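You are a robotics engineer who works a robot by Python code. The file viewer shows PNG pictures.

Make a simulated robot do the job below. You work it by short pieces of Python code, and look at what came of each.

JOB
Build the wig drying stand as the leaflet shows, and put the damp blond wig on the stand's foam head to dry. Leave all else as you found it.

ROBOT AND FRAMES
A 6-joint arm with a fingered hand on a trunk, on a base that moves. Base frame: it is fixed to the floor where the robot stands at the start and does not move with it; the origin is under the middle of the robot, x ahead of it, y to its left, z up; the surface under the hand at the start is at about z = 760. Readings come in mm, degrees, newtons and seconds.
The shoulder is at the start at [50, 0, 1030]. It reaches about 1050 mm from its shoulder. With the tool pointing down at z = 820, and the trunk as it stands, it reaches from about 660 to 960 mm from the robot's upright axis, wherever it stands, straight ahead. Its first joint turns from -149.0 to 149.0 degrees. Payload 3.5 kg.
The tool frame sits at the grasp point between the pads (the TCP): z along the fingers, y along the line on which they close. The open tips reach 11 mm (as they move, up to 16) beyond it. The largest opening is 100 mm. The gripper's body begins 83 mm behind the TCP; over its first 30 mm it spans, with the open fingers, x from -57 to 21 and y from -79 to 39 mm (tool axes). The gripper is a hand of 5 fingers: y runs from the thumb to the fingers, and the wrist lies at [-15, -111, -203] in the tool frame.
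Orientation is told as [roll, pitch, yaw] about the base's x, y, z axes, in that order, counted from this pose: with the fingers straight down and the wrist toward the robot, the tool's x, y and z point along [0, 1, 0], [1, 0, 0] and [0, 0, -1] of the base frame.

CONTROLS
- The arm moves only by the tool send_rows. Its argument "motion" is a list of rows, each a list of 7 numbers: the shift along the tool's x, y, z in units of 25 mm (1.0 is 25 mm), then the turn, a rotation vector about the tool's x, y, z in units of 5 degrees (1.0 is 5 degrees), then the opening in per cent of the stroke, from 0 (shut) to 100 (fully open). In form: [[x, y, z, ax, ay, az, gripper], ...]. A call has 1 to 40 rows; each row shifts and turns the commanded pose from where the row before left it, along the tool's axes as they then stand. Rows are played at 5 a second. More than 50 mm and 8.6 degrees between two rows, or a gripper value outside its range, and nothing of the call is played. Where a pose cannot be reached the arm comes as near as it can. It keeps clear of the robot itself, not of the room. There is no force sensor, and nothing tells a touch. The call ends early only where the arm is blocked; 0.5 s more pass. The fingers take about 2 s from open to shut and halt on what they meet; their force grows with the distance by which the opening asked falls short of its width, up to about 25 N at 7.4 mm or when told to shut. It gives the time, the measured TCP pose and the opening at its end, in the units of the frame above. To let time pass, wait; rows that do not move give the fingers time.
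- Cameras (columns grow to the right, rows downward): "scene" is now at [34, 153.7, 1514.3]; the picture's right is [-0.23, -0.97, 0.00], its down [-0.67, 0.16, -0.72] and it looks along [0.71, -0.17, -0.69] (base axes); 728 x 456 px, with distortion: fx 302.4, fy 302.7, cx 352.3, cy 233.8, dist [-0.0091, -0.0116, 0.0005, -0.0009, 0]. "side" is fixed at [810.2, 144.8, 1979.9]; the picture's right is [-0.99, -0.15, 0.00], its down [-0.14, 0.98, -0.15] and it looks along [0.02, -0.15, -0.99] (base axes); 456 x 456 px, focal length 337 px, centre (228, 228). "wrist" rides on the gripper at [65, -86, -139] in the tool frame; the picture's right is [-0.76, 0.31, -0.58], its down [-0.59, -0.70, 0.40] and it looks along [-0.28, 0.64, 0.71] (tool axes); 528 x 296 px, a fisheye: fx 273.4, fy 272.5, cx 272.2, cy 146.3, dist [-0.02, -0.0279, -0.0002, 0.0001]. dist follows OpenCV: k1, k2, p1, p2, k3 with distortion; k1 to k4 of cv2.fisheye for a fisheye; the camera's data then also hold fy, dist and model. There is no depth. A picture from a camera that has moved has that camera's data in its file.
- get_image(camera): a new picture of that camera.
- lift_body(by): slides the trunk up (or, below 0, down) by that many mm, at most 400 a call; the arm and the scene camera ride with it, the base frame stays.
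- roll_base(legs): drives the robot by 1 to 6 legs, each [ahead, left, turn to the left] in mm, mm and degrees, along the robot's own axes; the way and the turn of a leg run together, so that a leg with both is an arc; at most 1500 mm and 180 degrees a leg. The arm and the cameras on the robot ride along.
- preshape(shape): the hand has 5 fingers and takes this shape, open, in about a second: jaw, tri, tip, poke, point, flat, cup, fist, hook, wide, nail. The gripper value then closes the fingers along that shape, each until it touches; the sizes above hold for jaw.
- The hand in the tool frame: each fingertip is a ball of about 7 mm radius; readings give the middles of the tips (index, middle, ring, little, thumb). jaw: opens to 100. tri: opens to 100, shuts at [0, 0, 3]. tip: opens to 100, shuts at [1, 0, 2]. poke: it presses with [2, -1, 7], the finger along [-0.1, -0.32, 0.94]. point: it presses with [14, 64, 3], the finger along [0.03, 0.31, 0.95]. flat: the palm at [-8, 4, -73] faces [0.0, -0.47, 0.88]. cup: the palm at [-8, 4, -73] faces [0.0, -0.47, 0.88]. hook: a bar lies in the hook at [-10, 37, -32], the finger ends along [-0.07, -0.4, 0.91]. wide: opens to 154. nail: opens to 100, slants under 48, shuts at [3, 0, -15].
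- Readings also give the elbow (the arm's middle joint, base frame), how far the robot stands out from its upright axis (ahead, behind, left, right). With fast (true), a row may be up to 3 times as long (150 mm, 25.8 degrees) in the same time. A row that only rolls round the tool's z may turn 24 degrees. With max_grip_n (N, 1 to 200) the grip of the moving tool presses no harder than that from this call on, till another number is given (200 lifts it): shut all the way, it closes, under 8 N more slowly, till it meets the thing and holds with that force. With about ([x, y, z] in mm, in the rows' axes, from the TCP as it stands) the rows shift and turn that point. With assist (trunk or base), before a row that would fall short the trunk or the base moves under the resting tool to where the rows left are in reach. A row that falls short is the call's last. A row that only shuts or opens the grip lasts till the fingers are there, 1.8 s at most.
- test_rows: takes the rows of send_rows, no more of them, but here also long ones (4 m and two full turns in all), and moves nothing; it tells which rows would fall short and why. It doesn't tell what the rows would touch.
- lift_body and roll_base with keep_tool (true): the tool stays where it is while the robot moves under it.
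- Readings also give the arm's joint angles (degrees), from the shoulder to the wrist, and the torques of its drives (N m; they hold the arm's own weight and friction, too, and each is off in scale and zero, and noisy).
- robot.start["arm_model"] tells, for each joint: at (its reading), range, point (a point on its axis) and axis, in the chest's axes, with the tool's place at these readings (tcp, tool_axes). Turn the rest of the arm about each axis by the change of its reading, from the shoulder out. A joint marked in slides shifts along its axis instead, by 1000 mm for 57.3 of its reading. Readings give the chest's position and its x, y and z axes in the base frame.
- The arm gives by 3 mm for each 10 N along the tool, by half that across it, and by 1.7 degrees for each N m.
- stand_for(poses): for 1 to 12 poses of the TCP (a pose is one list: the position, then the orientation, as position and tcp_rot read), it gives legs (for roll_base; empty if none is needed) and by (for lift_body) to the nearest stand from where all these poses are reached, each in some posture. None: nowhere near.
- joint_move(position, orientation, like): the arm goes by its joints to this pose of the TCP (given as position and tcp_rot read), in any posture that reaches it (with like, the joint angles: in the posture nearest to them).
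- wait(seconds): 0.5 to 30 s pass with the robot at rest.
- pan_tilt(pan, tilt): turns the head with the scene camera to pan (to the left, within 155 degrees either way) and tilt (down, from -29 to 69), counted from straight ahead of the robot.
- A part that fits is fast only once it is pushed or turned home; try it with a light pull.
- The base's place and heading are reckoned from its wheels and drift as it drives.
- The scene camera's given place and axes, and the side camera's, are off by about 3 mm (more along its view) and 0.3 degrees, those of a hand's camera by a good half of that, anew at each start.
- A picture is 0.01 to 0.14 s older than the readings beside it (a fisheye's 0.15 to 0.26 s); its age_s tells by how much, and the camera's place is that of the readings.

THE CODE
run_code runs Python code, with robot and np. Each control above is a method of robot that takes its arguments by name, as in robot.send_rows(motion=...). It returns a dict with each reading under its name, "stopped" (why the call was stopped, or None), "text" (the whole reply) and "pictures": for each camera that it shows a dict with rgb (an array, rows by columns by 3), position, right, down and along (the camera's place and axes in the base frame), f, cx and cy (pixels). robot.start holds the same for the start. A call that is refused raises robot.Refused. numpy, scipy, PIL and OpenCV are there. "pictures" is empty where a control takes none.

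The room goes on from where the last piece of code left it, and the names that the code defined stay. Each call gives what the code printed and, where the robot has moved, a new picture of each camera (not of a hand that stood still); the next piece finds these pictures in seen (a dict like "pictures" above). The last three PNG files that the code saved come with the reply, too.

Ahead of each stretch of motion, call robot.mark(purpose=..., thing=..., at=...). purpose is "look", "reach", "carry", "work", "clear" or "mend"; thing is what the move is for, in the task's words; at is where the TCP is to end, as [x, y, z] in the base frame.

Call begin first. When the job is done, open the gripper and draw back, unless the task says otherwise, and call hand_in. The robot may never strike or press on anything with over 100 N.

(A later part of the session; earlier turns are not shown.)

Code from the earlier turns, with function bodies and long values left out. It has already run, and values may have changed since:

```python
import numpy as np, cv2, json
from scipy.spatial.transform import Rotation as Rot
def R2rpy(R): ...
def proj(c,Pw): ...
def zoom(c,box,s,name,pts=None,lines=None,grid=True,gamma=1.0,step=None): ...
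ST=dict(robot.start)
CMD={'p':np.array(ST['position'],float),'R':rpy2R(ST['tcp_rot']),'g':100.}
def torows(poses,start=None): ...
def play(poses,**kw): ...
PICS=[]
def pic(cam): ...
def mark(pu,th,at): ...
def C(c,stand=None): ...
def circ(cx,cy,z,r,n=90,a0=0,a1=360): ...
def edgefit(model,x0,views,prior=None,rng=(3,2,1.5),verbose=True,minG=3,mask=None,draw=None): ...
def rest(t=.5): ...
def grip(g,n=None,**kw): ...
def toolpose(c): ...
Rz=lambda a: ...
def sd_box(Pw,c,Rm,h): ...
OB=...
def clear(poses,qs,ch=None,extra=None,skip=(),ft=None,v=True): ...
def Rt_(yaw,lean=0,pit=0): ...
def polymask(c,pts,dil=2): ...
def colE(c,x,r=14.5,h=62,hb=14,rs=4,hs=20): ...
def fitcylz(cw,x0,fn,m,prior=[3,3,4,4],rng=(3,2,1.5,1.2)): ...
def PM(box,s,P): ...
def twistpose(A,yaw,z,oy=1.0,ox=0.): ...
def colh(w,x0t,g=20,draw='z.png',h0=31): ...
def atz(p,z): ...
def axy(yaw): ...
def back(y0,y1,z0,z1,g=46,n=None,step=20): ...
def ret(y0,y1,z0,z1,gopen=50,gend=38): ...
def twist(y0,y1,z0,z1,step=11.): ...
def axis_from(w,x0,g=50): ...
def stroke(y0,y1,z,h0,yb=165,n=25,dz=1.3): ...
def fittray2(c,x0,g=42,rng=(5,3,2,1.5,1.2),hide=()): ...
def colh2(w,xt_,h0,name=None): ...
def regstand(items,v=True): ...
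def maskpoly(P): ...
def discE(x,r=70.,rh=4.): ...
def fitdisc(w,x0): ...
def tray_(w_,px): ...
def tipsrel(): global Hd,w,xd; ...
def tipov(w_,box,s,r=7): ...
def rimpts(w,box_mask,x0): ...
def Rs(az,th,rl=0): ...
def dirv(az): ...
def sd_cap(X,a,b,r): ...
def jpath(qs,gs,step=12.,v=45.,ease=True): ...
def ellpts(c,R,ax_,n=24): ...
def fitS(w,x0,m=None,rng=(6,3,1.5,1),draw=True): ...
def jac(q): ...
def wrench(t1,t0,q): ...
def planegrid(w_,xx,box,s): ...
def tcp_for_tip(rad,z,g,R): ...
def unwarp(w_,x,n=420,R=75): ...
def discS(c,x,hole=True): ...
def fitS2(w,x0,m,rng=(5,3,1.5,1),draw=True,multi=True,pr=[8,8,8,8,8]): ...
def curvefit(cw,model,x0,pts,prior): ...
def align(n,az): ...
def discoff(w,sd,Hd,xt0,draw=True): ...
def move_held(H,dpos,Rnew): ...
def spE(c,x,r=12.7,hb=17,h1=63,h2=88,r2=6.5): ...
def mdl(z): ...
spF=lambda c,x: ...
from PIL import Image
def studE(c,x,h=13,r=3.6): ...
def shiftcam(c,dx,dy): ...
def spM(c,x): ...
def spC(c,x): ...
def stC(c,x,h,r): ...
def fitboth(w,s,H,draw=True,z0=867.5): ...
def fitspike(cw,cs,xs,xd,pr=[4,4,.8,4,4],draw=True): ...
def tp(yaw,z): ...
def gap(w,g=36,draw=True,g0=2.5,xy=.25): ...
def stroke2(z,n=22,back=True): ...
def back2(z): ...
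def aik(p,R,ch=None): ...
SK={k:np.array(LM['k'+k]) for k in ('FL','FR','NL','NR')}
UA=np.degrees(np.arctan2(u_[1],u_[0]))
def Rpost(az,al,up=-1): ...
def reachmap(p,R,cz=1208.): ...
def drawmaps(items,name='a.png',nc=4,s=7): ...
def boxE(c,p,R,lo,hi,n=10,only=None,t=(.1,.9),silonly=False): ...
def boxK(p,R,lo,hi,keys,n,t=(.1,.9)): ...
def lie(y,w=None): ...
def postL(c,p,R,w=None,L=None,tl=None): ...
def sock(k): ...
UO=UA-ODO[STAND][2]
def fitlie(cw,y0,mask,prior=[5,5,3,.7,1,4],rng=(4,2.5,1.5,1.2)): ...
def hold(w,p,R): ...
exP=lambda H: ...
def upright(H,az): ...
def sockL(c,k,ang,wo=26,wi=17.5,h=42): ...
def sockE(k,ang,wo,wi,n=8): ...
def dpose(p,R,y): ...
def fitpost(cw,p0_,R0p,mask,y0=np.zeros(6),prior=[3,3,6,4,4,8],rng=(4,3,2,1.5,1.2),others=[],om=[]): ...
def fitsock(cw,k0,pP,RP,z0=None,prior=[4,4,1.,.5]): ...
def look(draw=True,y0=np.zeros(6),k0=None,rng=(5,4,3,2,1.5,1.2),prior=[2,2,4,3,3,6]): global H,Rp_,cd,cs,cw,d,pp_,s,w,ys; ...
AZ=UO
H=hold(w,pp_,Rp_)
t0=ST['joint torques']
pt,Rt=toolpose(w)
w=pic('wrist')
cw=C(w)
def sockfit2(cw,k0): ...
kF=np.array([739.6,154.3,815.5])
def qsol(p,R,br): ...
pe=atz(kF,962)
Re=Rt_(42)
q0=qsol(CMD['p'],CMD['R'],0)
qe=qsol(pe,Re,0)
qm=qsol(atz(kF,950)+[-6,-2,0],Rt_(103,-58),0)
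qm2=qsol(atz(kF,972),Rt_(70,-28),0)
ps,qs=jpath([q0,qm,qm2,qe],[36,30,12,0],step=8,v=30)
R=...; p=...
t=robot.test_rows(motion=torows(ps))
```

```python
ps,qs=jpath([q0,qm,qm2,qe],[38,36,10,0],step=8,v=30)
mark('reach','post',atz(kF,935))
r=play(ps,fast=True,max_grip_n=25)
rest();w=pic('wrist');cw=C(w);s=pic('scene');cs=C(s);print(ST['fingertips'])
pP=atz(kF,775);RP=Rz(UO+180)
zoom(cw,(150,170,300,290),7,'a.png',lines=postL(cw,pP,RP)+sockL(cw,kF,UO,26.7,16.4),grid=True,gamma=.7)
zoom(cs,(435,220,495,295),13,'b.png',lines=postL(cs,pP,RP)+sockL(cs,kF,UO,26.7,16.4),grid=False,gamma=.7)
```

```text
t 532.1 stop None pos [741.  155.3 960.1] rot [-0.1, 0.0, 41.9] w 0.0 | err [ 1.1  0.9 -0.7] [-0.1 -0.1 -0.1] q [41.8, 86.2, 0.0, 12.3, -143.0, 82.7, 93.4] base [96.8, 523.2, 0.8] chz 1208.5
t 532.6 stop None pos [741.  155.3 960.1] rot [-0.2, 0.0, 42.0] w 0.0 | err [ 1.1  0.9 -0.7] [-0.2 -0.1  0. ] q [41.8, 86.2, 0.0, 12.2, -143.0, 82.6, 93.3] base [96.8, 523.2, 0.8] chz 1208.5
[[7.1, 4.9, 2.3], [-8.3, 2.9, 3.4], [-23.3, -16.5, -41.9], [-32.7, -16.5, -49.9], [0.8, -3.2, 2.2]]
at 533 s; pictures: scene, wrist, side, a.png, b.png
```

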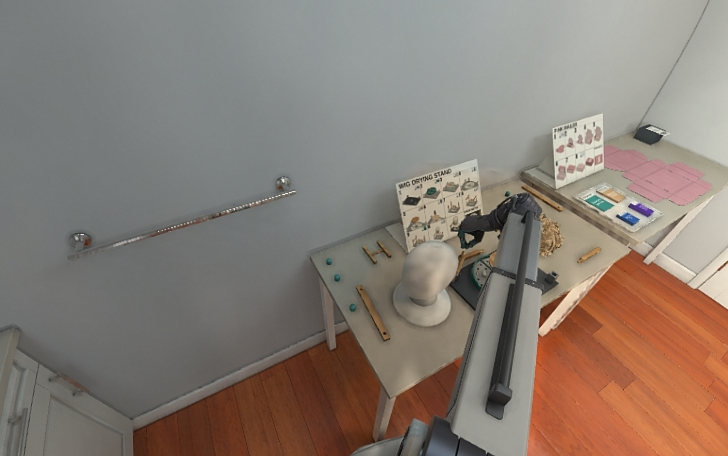

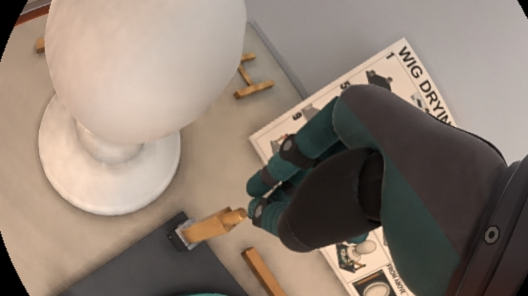

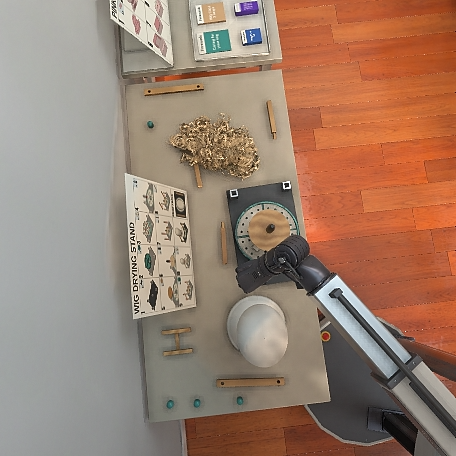

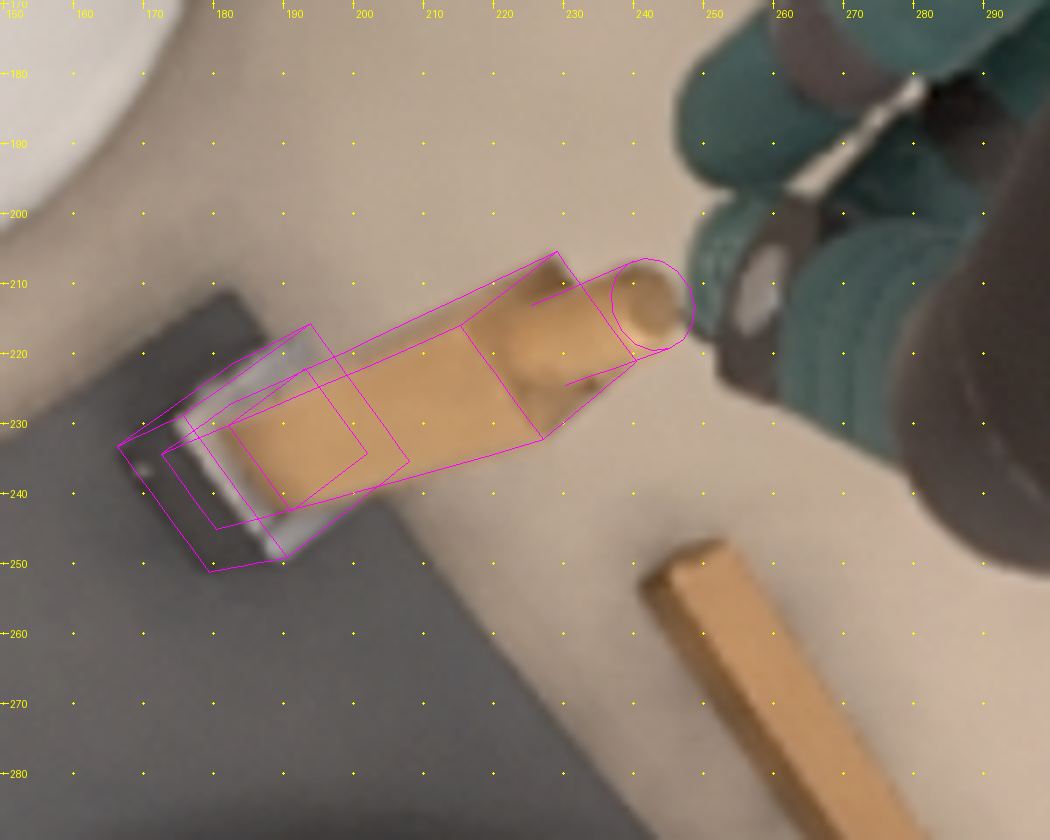

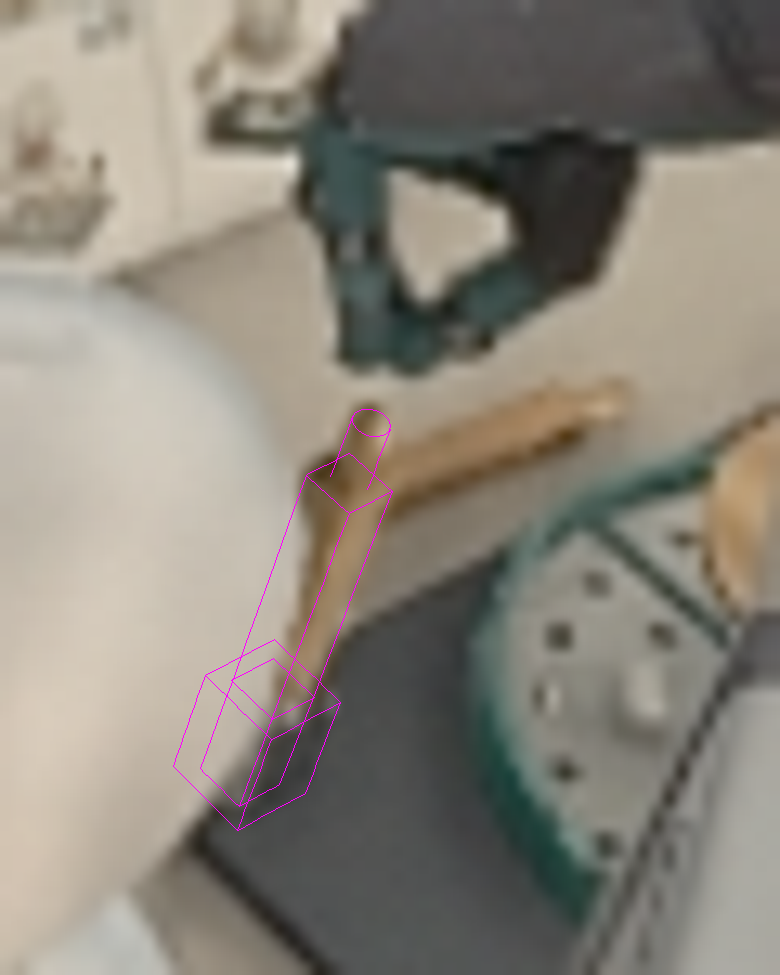

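```python
def posth(cw,k0,ang,mask=None,z0=0,draw='a.png'):
    """socket top and post shoulder fitted together: returns (x,y,z socket, shoulder above socket, tiltx, tilty)"""
    R0_=Rz(ang);k0=np.array(k0,float);mask=np.zeros((296,528),bool) if mask is None else mask
    kP=[k for k,e in boxE(cw,k0,R0_,[-8,-8,0],[8,8,87.5]) if not(k[0]<2 and (k[2] if k[0]==0 else k[1])==0)]
    hid=polymask(cw,k0+np.array([[a,b,z_] for a in(-8,8) for b in(-8,8) for z_ in (0,88)])@R0_.T,1)
    ten=polymask(cw,np.vstack([circ(k0[0],k0[1],k0[2]+z_,5,12) for z_ in (88,112)]),2)
    def vis(E,m):
        out=[]
        for e in E:
            q=proj(cw,e).round().astype(int).clip(0,[527,295]);out.append(~m[q[:,1],q[:,0]])
        return out
    vS=vis(sockE(k0,ang,26.7,16.4,12)[:4],hid);vP=vis(boxK(k0,R0_,[-8,-8,0],[8,8,87.5],kP,[10,10,20]),ten)
    def M(y):
        R=Rot.from_rotvec(np.radians([y[4],y[5],0])).as_matrix()@R0_
        E=[e[v] for e,v in zip(sockE(y[:3],ang,26.7,16.4,12)[:4],vS)]+[e[v] for e,v in zip(boxK(y[:3],R,[-8,-8,0],[8,8,y[3]],kP,[10,10,20]),vP)]
        return [[(e,0) for e in E if len(e)>2]]
    y=edgefit(M,[*k0,87.5+z0,0,0],[cw],prior=[3,3,1,5,.4,.4],rng=(3,2,1.5,1.2),mask=[mask],minG=2)
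    if draw:
        q=proj(cw,y[:3]+[0,0,55])[0].round();zoom(cw,(q[0]-60,q[1]-45,q[0]+60,q[1]+45),8,draw,lines=[e[0] for e in M(y)[0]],grid=False,gamma=.7)
    return y
y0=posth(cw,kF,UO)
pt=toolpose(w)[0];off_=y0[:3]-pt;print(off_,pt,ST['position'])
t0=ST['joint torques'];R=CMD['R'].copy();p=CMD['p']+[off_[0],off_[1],0]-R@[.5,-.5,0]
mark('work','post',atz(p,922))
r=play([(atz(p,z_),R,0) for z_ in (953,945,939,935,931,927,924,922)])
print(ST['fingertips'],wrench(ST['joint torques'],t0,ST['joint angles']))
w=pic('wrist');zoom(C(w),(150,150,300,270),7,'b.png',grid=True,gamma=.7)
```

```text
fit [737.42, 153.95, 815.72, 91.06, -0.21, 0.24] sd [0.3, 0.09, 0.88, 1.31, 0.08, 0.37] n 103 med px 0.21
[  -1.6   -2.4 -143.4] [739.  156.4 959.2] [741.0, 155.3, 960.1]
t 534.7 stop None pos [742.5 154.8 927.2] rot [-0.4, 0.0, 41.9] w 0.0 | err [3.5 2.8 5.2] [-0.3 -0.3 -0.1] q [41.9, 83.4, 0.0, 12.5, -142.6, 80.3, 91.4] base [96.9, 523.2, 0.8] chz 1208.4
[[7.1, 3.9, 1.1], [-9.6, -9.1, -1.7], [-23.1, -19.3, -52.4], [-32.2, -17.6, -61.4], [-0.7, 8.4, -3.2]] [ 6.7  0.7 10.4  0.3 -0.2  0.1]
at 535 s; pictures: scene, wrist, side, a.png, b.png
```

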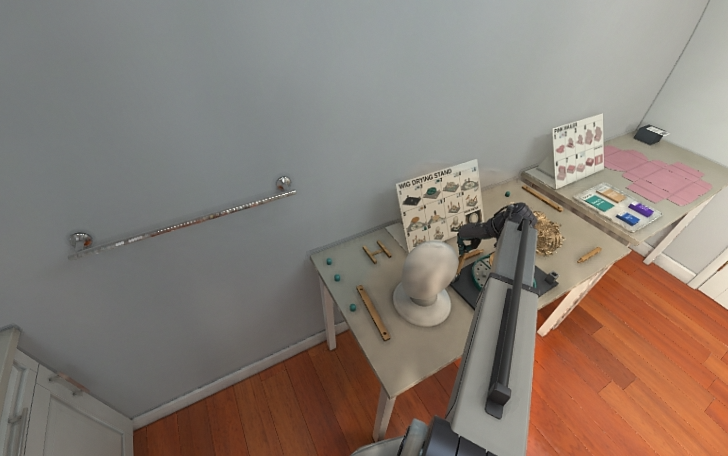

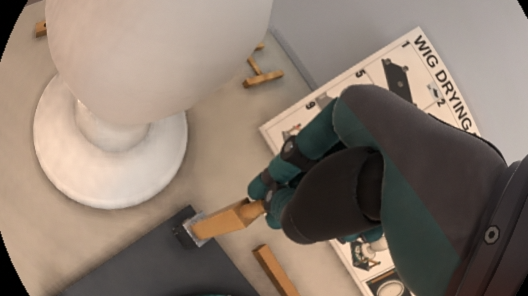

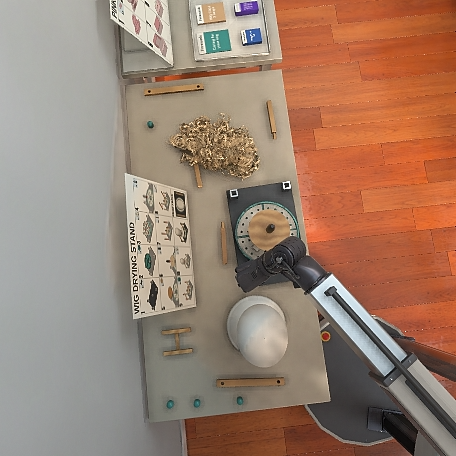

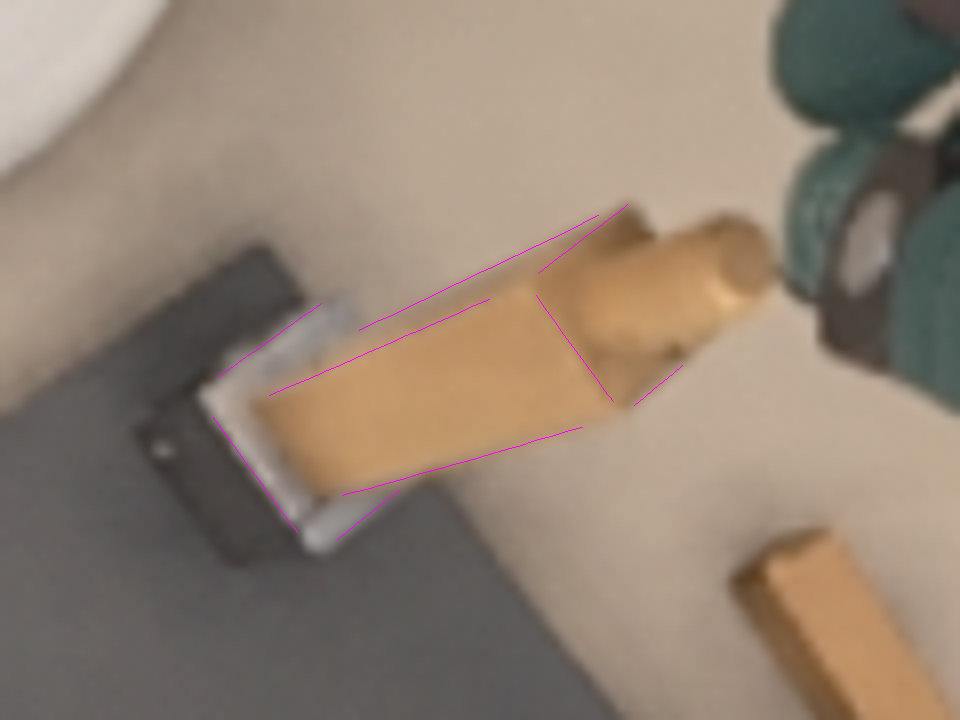

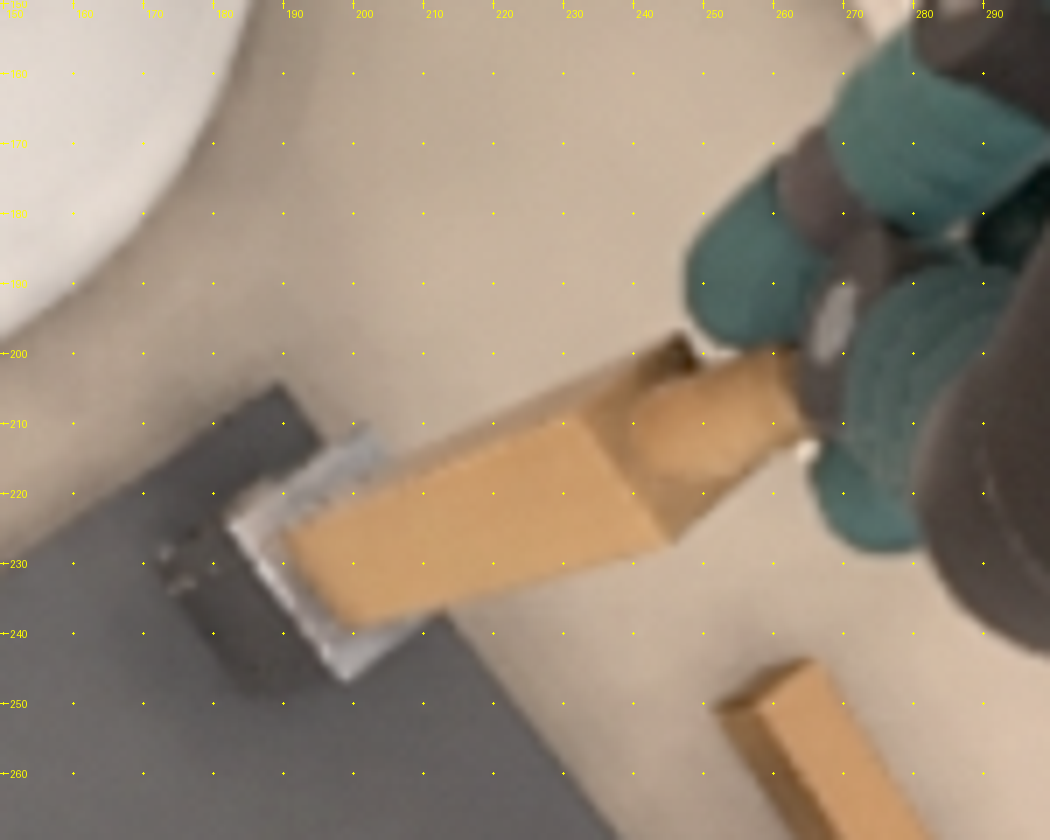

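```python
cw=C(w);m=maskpoly([(246,180),(330,100),(400,296),(262,240),(262,200),(250,199)])
y1=posth(cw,kF,UO,m,z0=2)
cw0=C(PICS[-3]) if PICS[-3]['cam']=='wrist' else None
print([ (c['cam'],c['st']['time_s']) for c in PICS[-4:]])
def posth0(cw,k0,ang,mask=None,z0=0):
    global edgefit
    return posth(cw,k0,ang,mask,z0)
s=pic('scene');cs=C(s);s0=[c for c in PICS if c['cam']=='scene'][-2]
i1=zoom(C(s0),(445,235,480,285),16,None,grid=True,gamma=.7);i2=zoom(cs,(445,235,480,285),16,None,grid=True,gamma=.7)
im=Image.new('RGB',(1120,800));im.paste(i1,(0,0));im.paste(i2,(560,0));im.save('b.png')
```

```text
fit [738.47, 151.69, 818.31, 86.76, 0.52, -0.12] sd [0.44, 0.07, 1.17, 1.18, 0.07, 0.33] n 111 med px 0.18
[('wrist', 528.6), ('wrist', 532.6), ('scene', 532.6), ('wrist', 534.7)]
at 535 s; pictures: a.png, b.png
```

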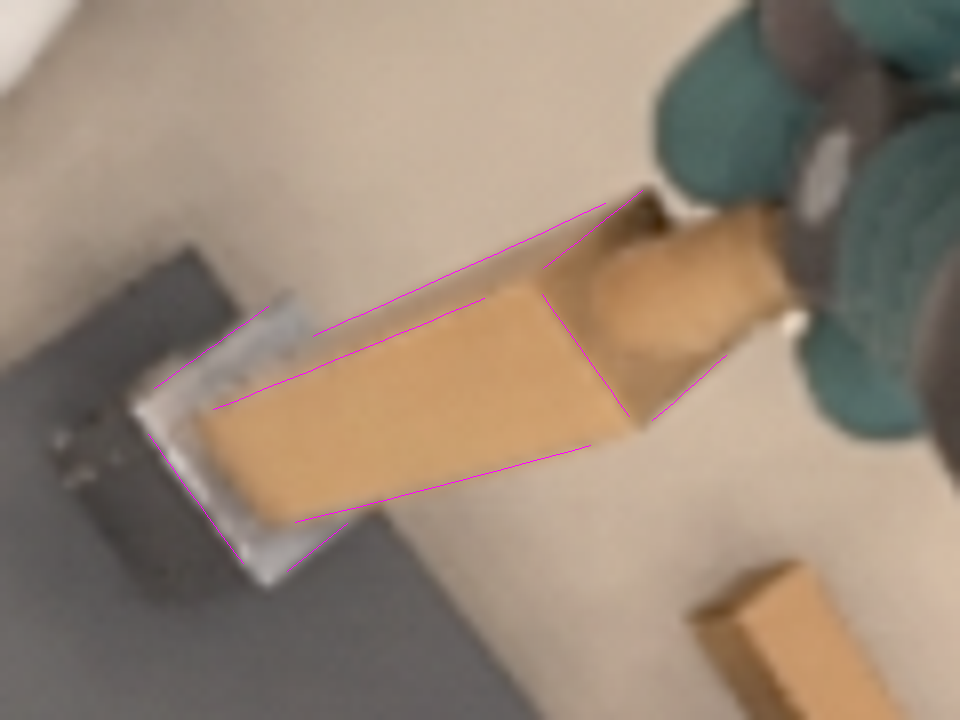

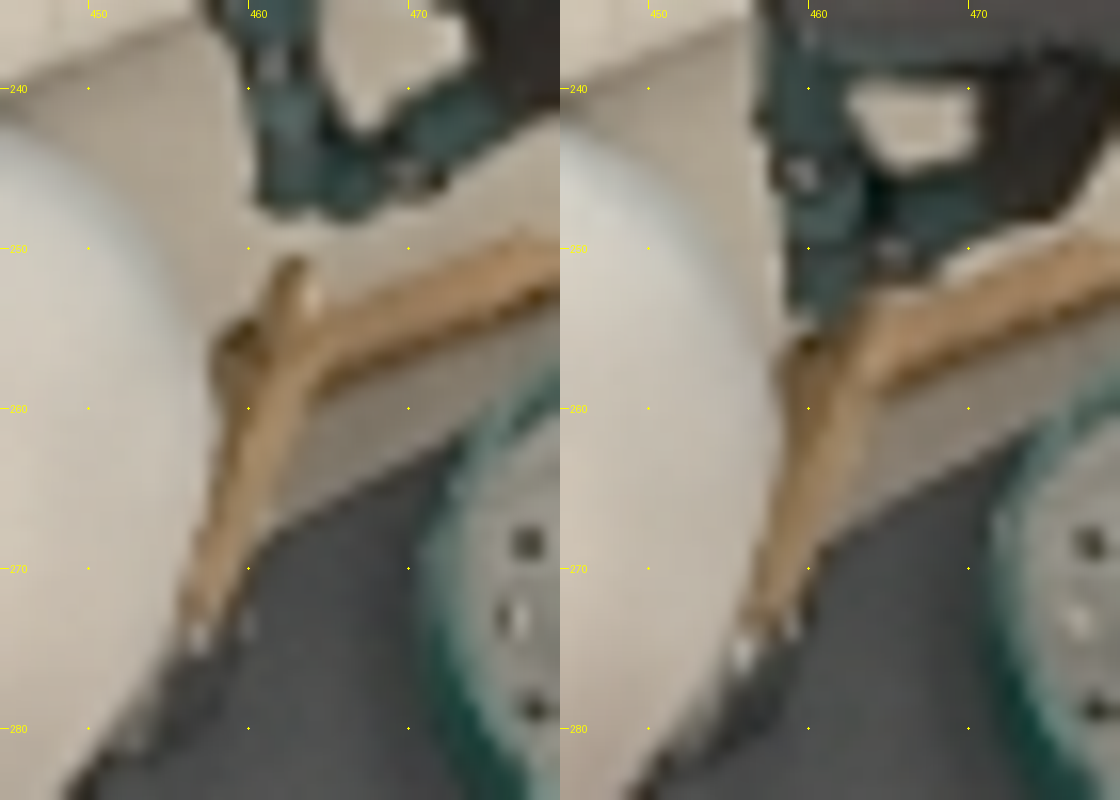

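```python
p=CMD['p'].copy();R=CMD['R'].copy()
r=play([(p+[0,0,-dz],R,0) for dz in (2,4,6)])
print(ST['fingertips'],wrench(ST['joint torques'],t0,ST['joint angles']))
w=pic('wrist');cw=C(w);y2=posth(cw,kF,UO,m,z0=0)
s=pic('scene');zoom(C(s),(445,235,480,285),16,'b.png',grid=True,gamma=.7)
```

```text
t 535.8 stop None pos [743.2 154.5 921. ] rot [-0.3, 0.0, 42.1] w 0.0 | err [4.2 2.5 5. ] [-0.2 -0.2  0.1] q [41.8, 83.1, 0.0, 12.6, -142.7, 80.0, 91.3] base [96.9, 523.3, 0.8] chz 1208.4
[[9.4, 4.8, 0.3], [-10.6, -5.9, -1.0], [-23.7, -19.8, -54.7], [-31.1, -16.8, -61.5], [-0.4, 11.3, -3.9]] [10.4  2.4 12.5  0.1  0.1  0.1]
fit [738.37, 153.12, 816.75, 88.71, 0.54, -0.61] sd [0.46, 0.07, 1.2, 1.57, 0.06, 0.45] n 113 med px 0.20
at 536 s; pictures: scene, wrist, side, a.png, b.png
```

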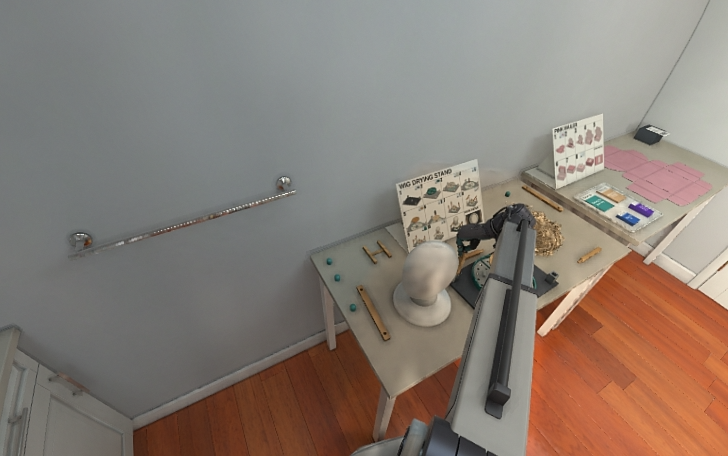

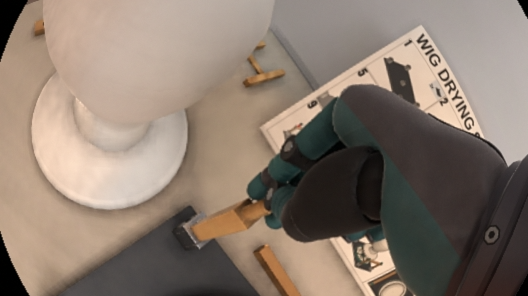

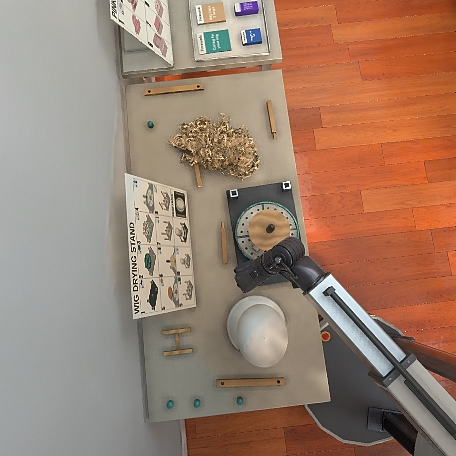

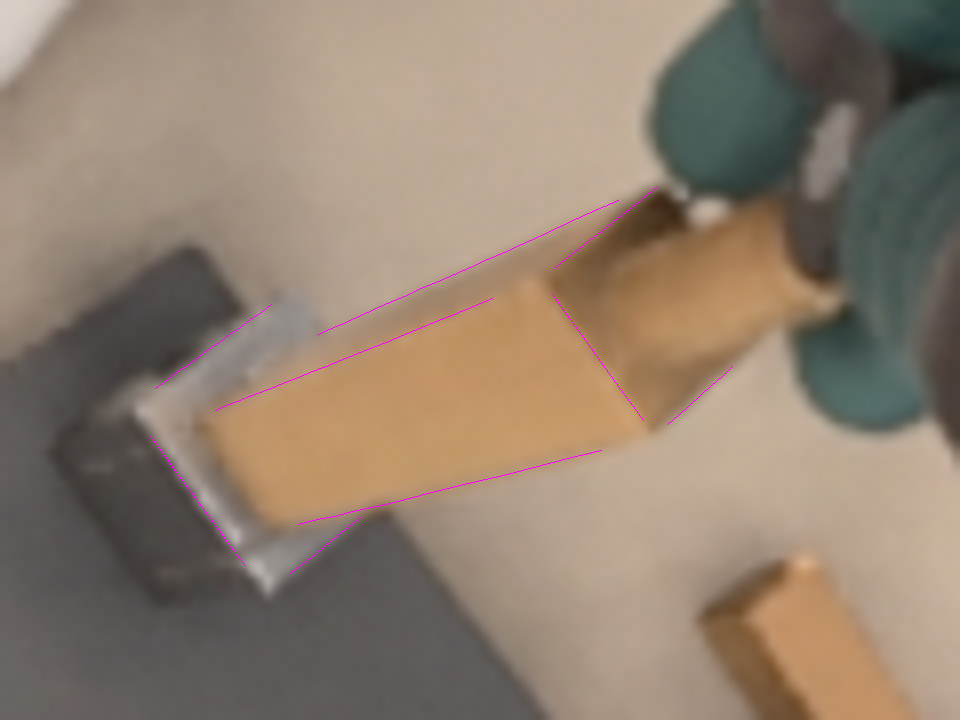

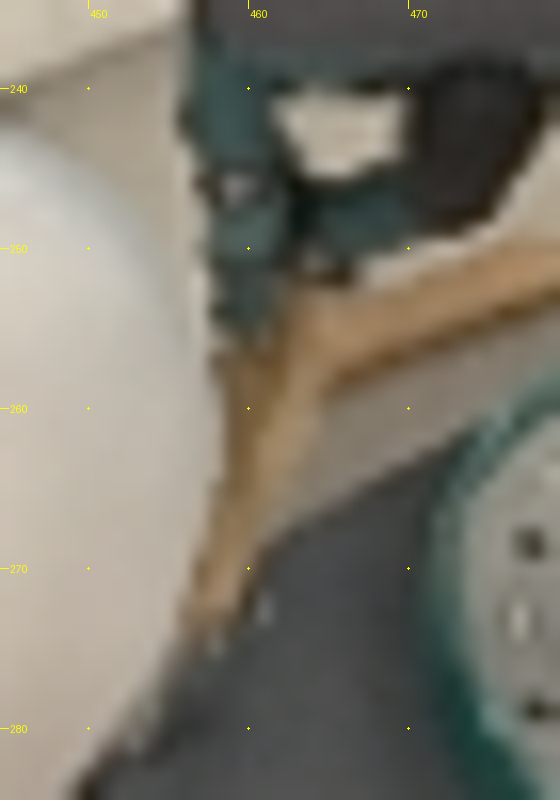

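```python
R=CMD['R'].copy();p=atz(CMD['p'],0)+[.8,.8,0]
r=play([(atz(p,926),R,0),(atz(p,938),R,6),(atz(p,942),R,18),(atz(p,940),R,28),(atz(p,930),R,28),(atz(p,920),R,26),(atz(p,917),R,24)])
grip(0,8)
w=pic('wrist');wA=w;sA=pic('scene');t0=ST['joint torques']
p=CMD['p'].copy()
r=play([(p+[0,0,dz],R,0) for dz in (2,4.5,7,8)])
print(ST['fingertips'],wrench(ST['joint torques'],t0,ST['joint angles']))
w=pic('wrist');s=pic('scene')
i1=zoom(C(wA),(170,160,300,260),4.5,None,grid=True,gamma=.7);i2=zoom(C(w),(170,160,300,260),4.5,None,grid=True,gamma=.7)
im=Image.new('RGB',(1170,450));im.paste(i1,(0,0));im.paste(i2,(585,0));im.save('a.png')
i1=zoom(C(sA),(445,235,480,285),16,None,grid=True,gamma=.7);i2=zoom(C(s),(445,235,480,285),16,None,grid=True,gamma=.7)
im=Image.new('RGB',(1120,800));im.paste(i1,(0,0));im.paste(i2,(560,0));im.save('b.png')
m=maskpoly([(240,170),(330,100),(400,296),(244,250),(238,214),(250,204),(246,196)])
posth(C(wA),kF,UO,m,draw=None);posth(C(w),kF,UO,m,draw=None,z0=3)
```

```text
t 537.7 stop None pos [744.5 155.  924.5] rot [-0.4, -0.4, 42.1] w 17.2 | err [4.7 2.2 7.5] [-0.  -0.6  0.1] q [41.8, 83.3, 0.0, 12.6, -142.5, 80.2, 91.4] base [97.0, 523.3, 0.8] chz 1209.4
t 539.4 stop None pos [743.2 156.4 922.9] rot [-0.3, -0.1, 42.0] w 0.2 | err [3.4 3.6 5.9] [-0.2 -0.3  0. ] q [41.8, 83.1, 0.0, 12.5, -142.6, 80.1, 91.3] base [96.8, 523.3, 0.8] chz 1208.1
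tips [[10.4, 14.7, 4.1], [-8.4, 11.7, 7.6], [-23.6, -17.0, -40.7], [-33.3, -15.8, -48.6], [2.1, 9.9, -3.1]]
t 540.7 stop None pos [742.1 154.4 927.4] rot [-0.2, 0.0, 42.0] w 0.2 | err [2.3 1.6 2.4] [-0.2 -0.1  0. ] q [41.8, 83.4, 0.0, 12.5, -142.7, 80.4, 91.6] base [96.8, 523.2, 0.8] chz 1208.2
[[9.8, 12.5, 4.1], [-7.7, 10.0, 7.1], [-23.6, -17.0, -40.7], [-33.3, -15.8, -48.6], [2.2, 7.4, -2.3]] [-2.2 -0.8 -9.3 -0.3  0.  -0.1]
fit [738.32, 153.18, 816.66, 89.44, 1.68, -0.13] sd [0.42, 0.08, 1.14, 1.49, 0.1, 0.37] n 93 med px 0.23
fit [739.76, 153.64, 815.87, 78.85, 1.61, -0.34] sd [0.32, 0.08, 0.85, 2.11, 0.11, 0.5] n 93 med px 0.24
at 541 s; pictures: scene, wrist, side, a.png, b.png
```

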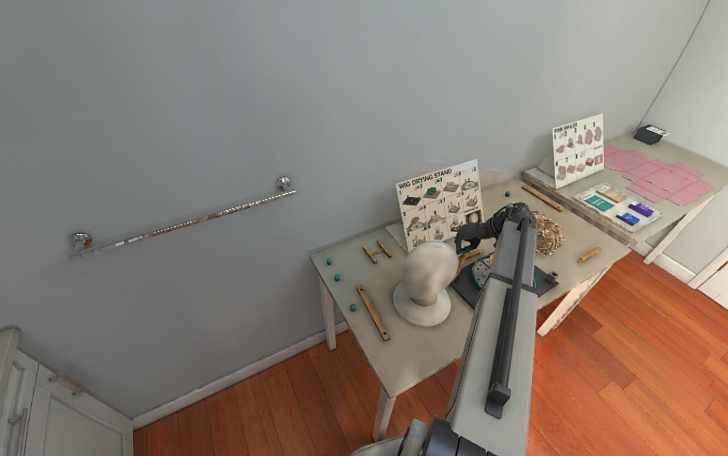

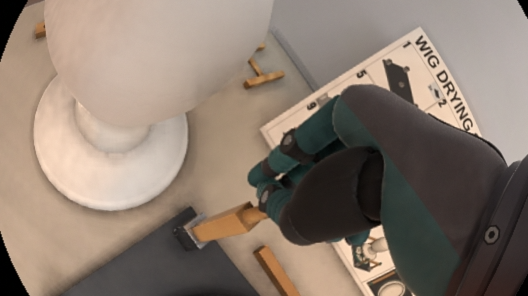

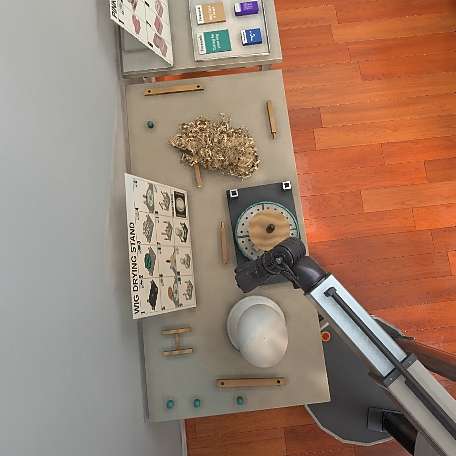

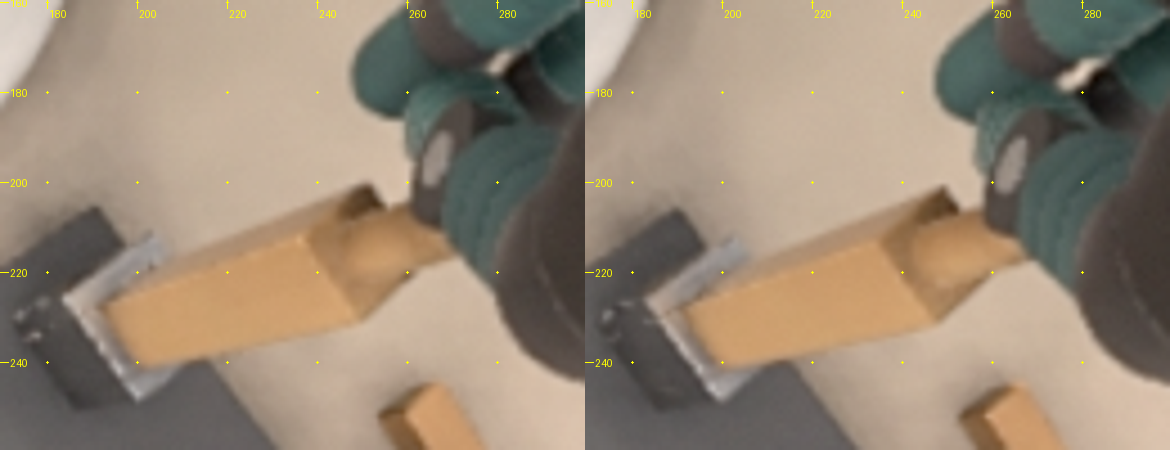

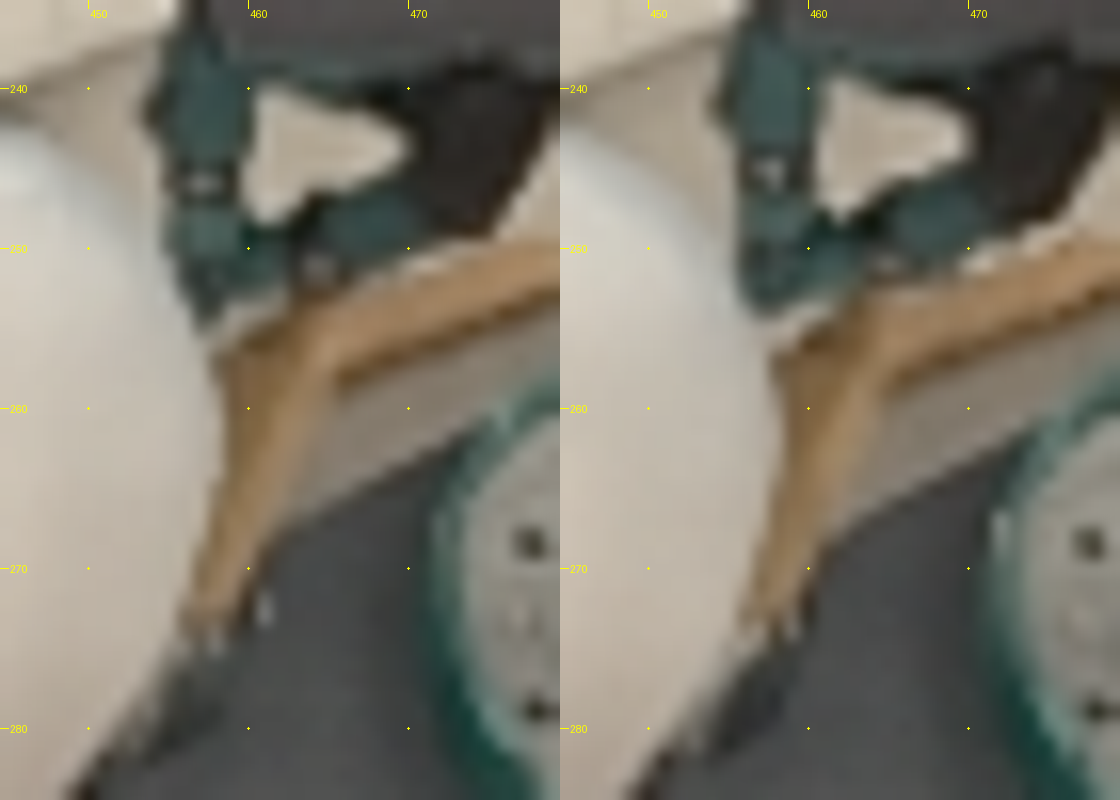

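```python
R=CMD['R'].copy();p=atz(CMD['p'],0)
mark('mend','post',atz(p,917))
r=play([(atz(p,935),R,14),(atz(p,946),R,30),(atz(p,946),R,36)]);print(ST['fingertips'])
w=pic('wrist');cw=C(w);zoom(cw,(170,150,300,260),7,'a.png',grid=True,gamma=.7)
m=maskpoly([(250,150),(330,100),(400,296),(232,260),(236,226),(252,222),(262,222),(262,180)])
y3=posth(cw,kF,UO,m,draw='b.png');print(toolpose(w)[0])
```

```text
t 542.1 stop None pos [739.9 155.1 947.4] rot [-0.2, 0.0, 42.0] w 35.4 | err [0.1 2.3 1.4] [-0.2 -0.1  0. ] q [41.9, 85.1, 0.0, 12.3, -142.9, 81.8, 92.5] base [96.8, 523.2, 0.8] chz 1208.6
[[9.6, 25.0, 4.0], [-8.5, 24.5, 3.4], [-23.6, -17.0, -40.7], [-33.3, -15.8, -48.6], [0.7, -26.5, 1.1]]
fit [738.52, 153.91, 815.71, 90.17, -0.06, 0.08] sd [0.3, 0.08, 0.84, 1.08, 0.08, 0.32] n 101 med px 0.14
[738.9 154.6 946. ]
at 542 s; pictures: scene, wrist, side, a.png, b.png
```

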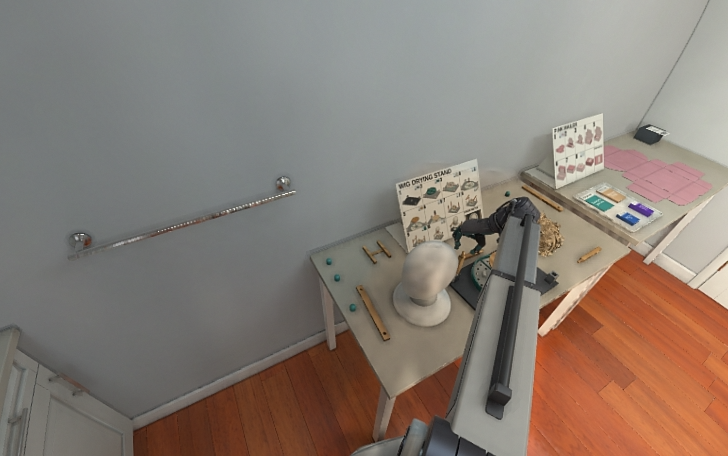

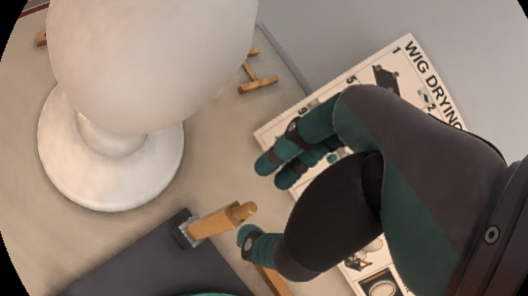

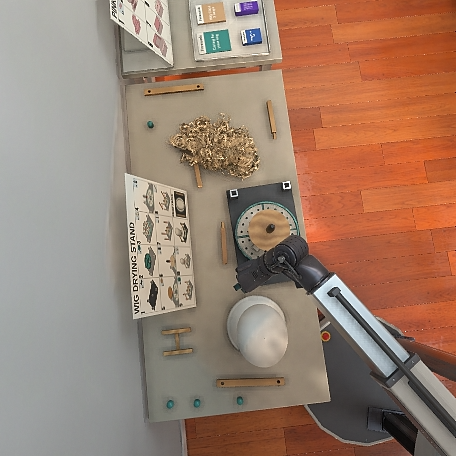

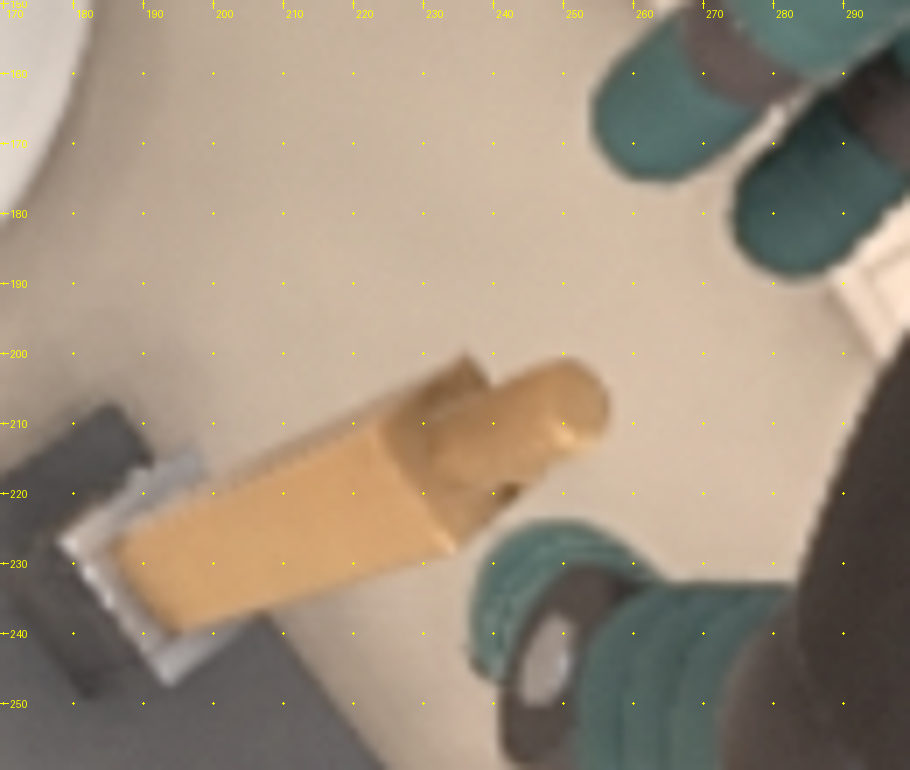

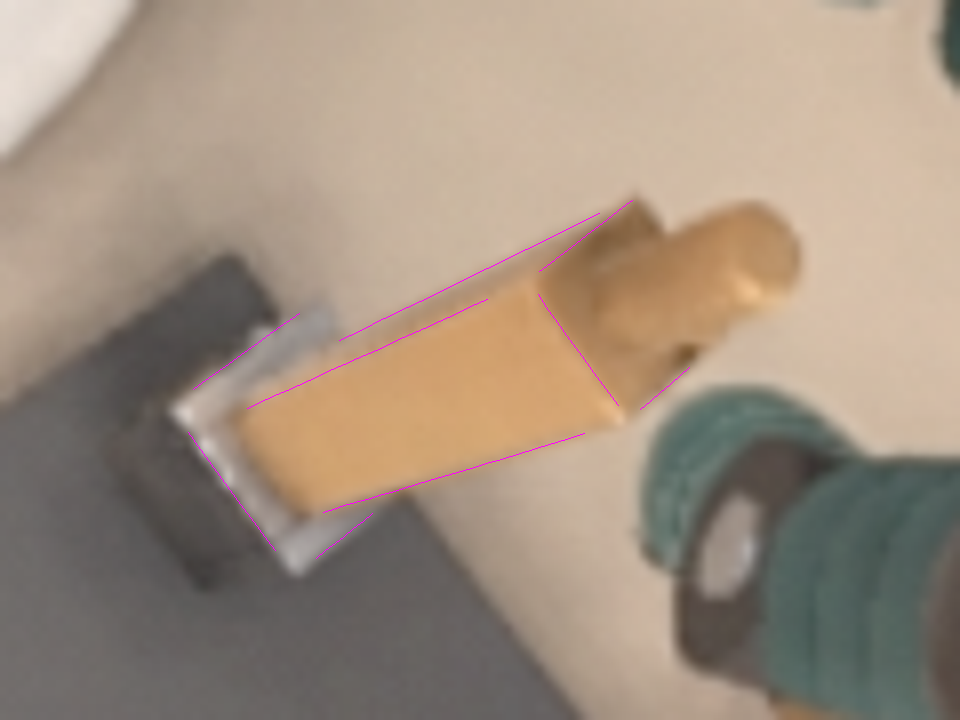

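```python
p=atz(CMD['p'],0)+[-.3,-1.,0]
mark('work','post',atz(p,926))
r=play([(atz(p,938),R,32),(atz(p,926),R,28),(atz(p,919),R,24),(atz(p,917),R,22)])
grip(0,8)
wA=pic('wrist');sA=pic('scene');t0=ST['joint torques']
p=CMD['p'].copy()
r=play([(p+[0,0,dz],R,0) for dz in (2,4.5,7,8)])
print(ST['fingertips'],wrench(ST['joint torques'],t0,ST['joint angles']))
w=pic('wrist');s=pic('scene')
def pair(a,b,box,s_,name):
    i1=zoom(C(a),box,s_,None,grid=True,gamma=.7);i2=zoom(C(b),box,s_,None,grid=True,gamma=.7)
    im=Image.new('RGB',(i1.width*2,i1.height));im.paste(i1,(0,0));im.paste(i2,(i1.width,0));im.save(name)
pair(wA,w,(170,160,300,260),4.5,'a.png');pair(sA,s,(445,235,480,285),16,'b.png')
```

```text
t 543.3 stop None pos [738.7 152.3 918. ] rot [-0.2, 0.0, 42.0] w 21.1 | err [-0.8  0.5  1. ] [-0.2 -0.1  0. ] q [42.1, 82.7, 0.0, 12.5, -142.7, 80.0, 90.9] base [96.8, 523.2, 0.8] chz 1208.6
t 544.6 stop None pos [738.9 152.3 917.9] rot [-0.2, 0.0, 42.0] w 2.8 | err [-0.6  0.5  0.9] [-0.2 -0.1  0. ] q [42.1, 82.7, 0.0, 12.5, -142.7, 80.0, 90.9] base [96.8, 523.2, 0.8] chz 1208.6
tips [[7.9, 7.2, 1.9], [-9.5, 6.4, 3.7], [-24.0, -17.2, -42.0], [-33.5, -16.3, -49.8], [0.3, -10.5, 3.0]]
t 545.7 stop None pos [739.8 152.1 925.3] rot [-0.2, 0.0, 42.0] w 0.5 | err [0.3 0.3 0.3] [-0.2 -0.1  0. ] q [42.1, 83.3, 0.0, 12.5, -142.8, 80.4, 91.3] base [96.8, 523.2, 0.8] chz 1208.6
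[[7.9, 7.2, 1.9], [-9.1, 4.8, 3.9], [-22.8, -19.8, -53.0], [-32.5, -16.3, -61.8], [0.9, -9.9, 3.2]] [-0.6 -0.1 -0.8  0.1 -0.1  0. ]
at 546 s; pictures: scene, wrist, side, a.png, b.png
```

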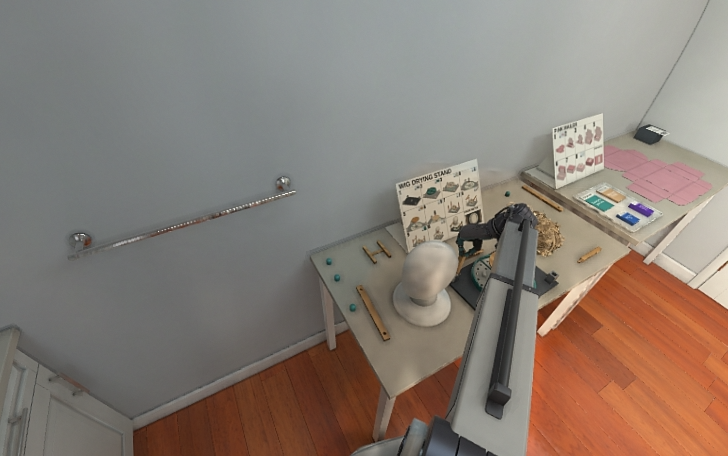

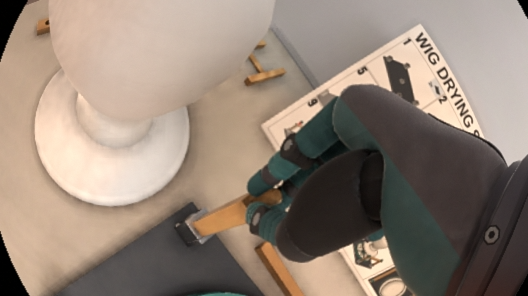

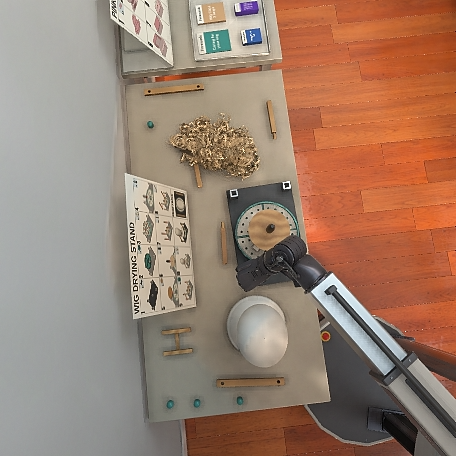

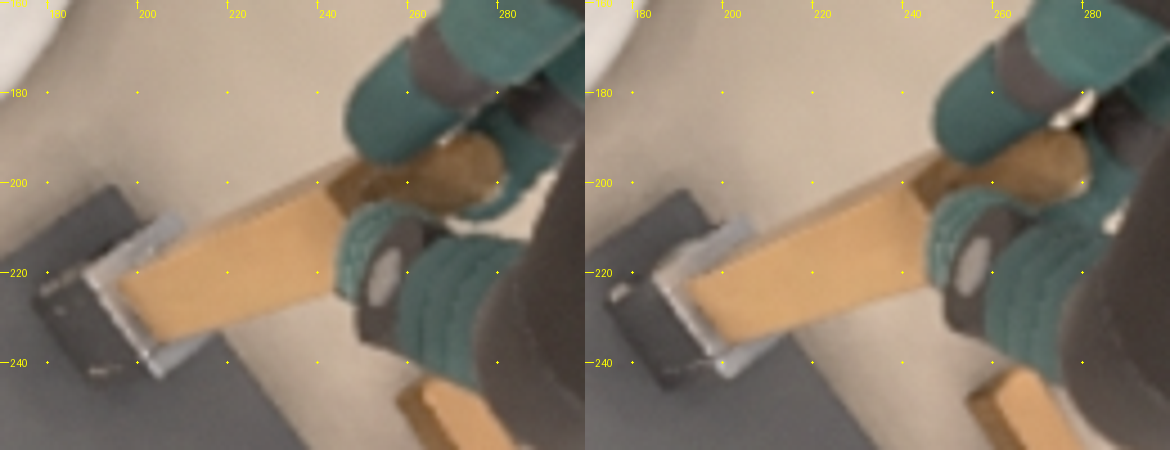

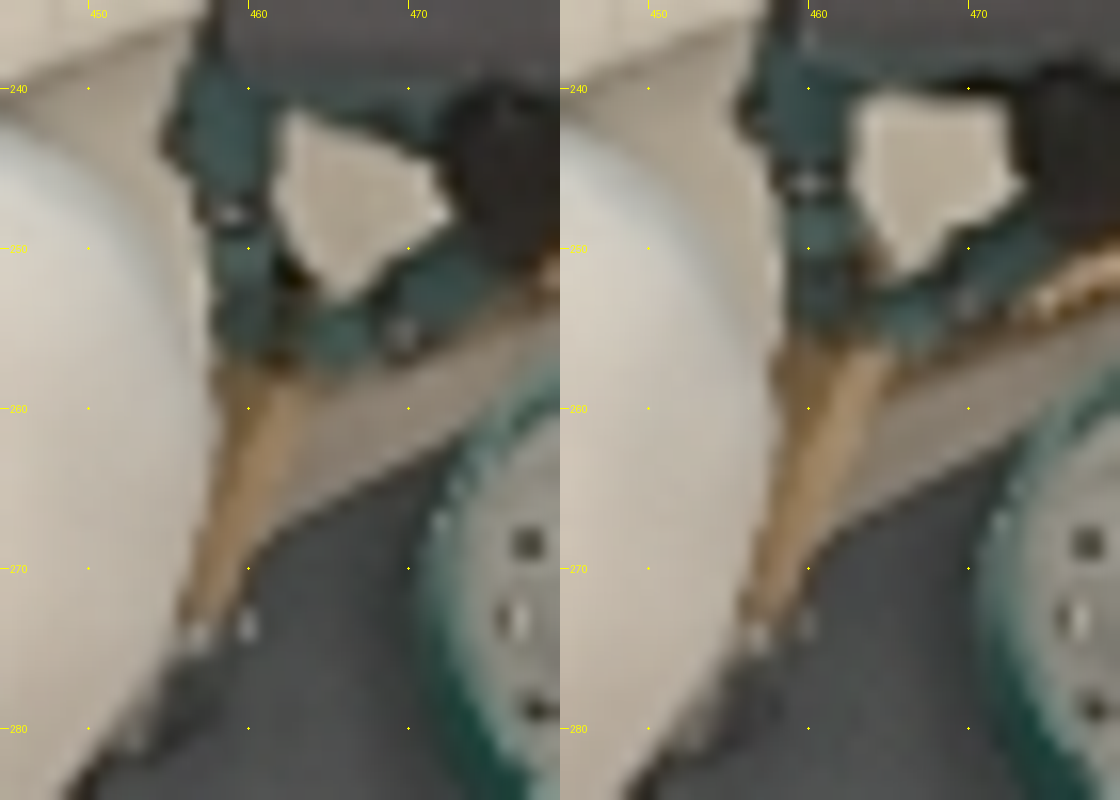

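```python
wl={c['st']['time_s']:c for c in PICS if c['cam']=='wrist' and c['st']['time_s']>515};print(list(wl))
c=C(wl[522.2]);zoom(c,(90,100,190,195),11,'a.png',grid=True,gamma=.5)
c=C(wl[515.5]);zoom(c,(35,80,115,160),13,'b.png',grid=True,gamma=.45)
lf=[c for c in PICS if c['cam']=='wrist' and c['st']['time_s']==533 or c['cam']=='wrist' and abs(c['st']['time_s']-516.8)<.1]
zoom(C(wl[516.8]),(50,200,260,296),5,'c.png',grid=False,gamma=.9)
```

```text
[515.5, 516.8, 518.1, 519.2, 520.7, 522.2, 523.6, 525.1, 528.6, 532.6, 534.7, 535.8, 539.4, 540.7, 542.1, 544.6, 545.7]
at 546 s; pictures: a.png, b.png, c.png
```

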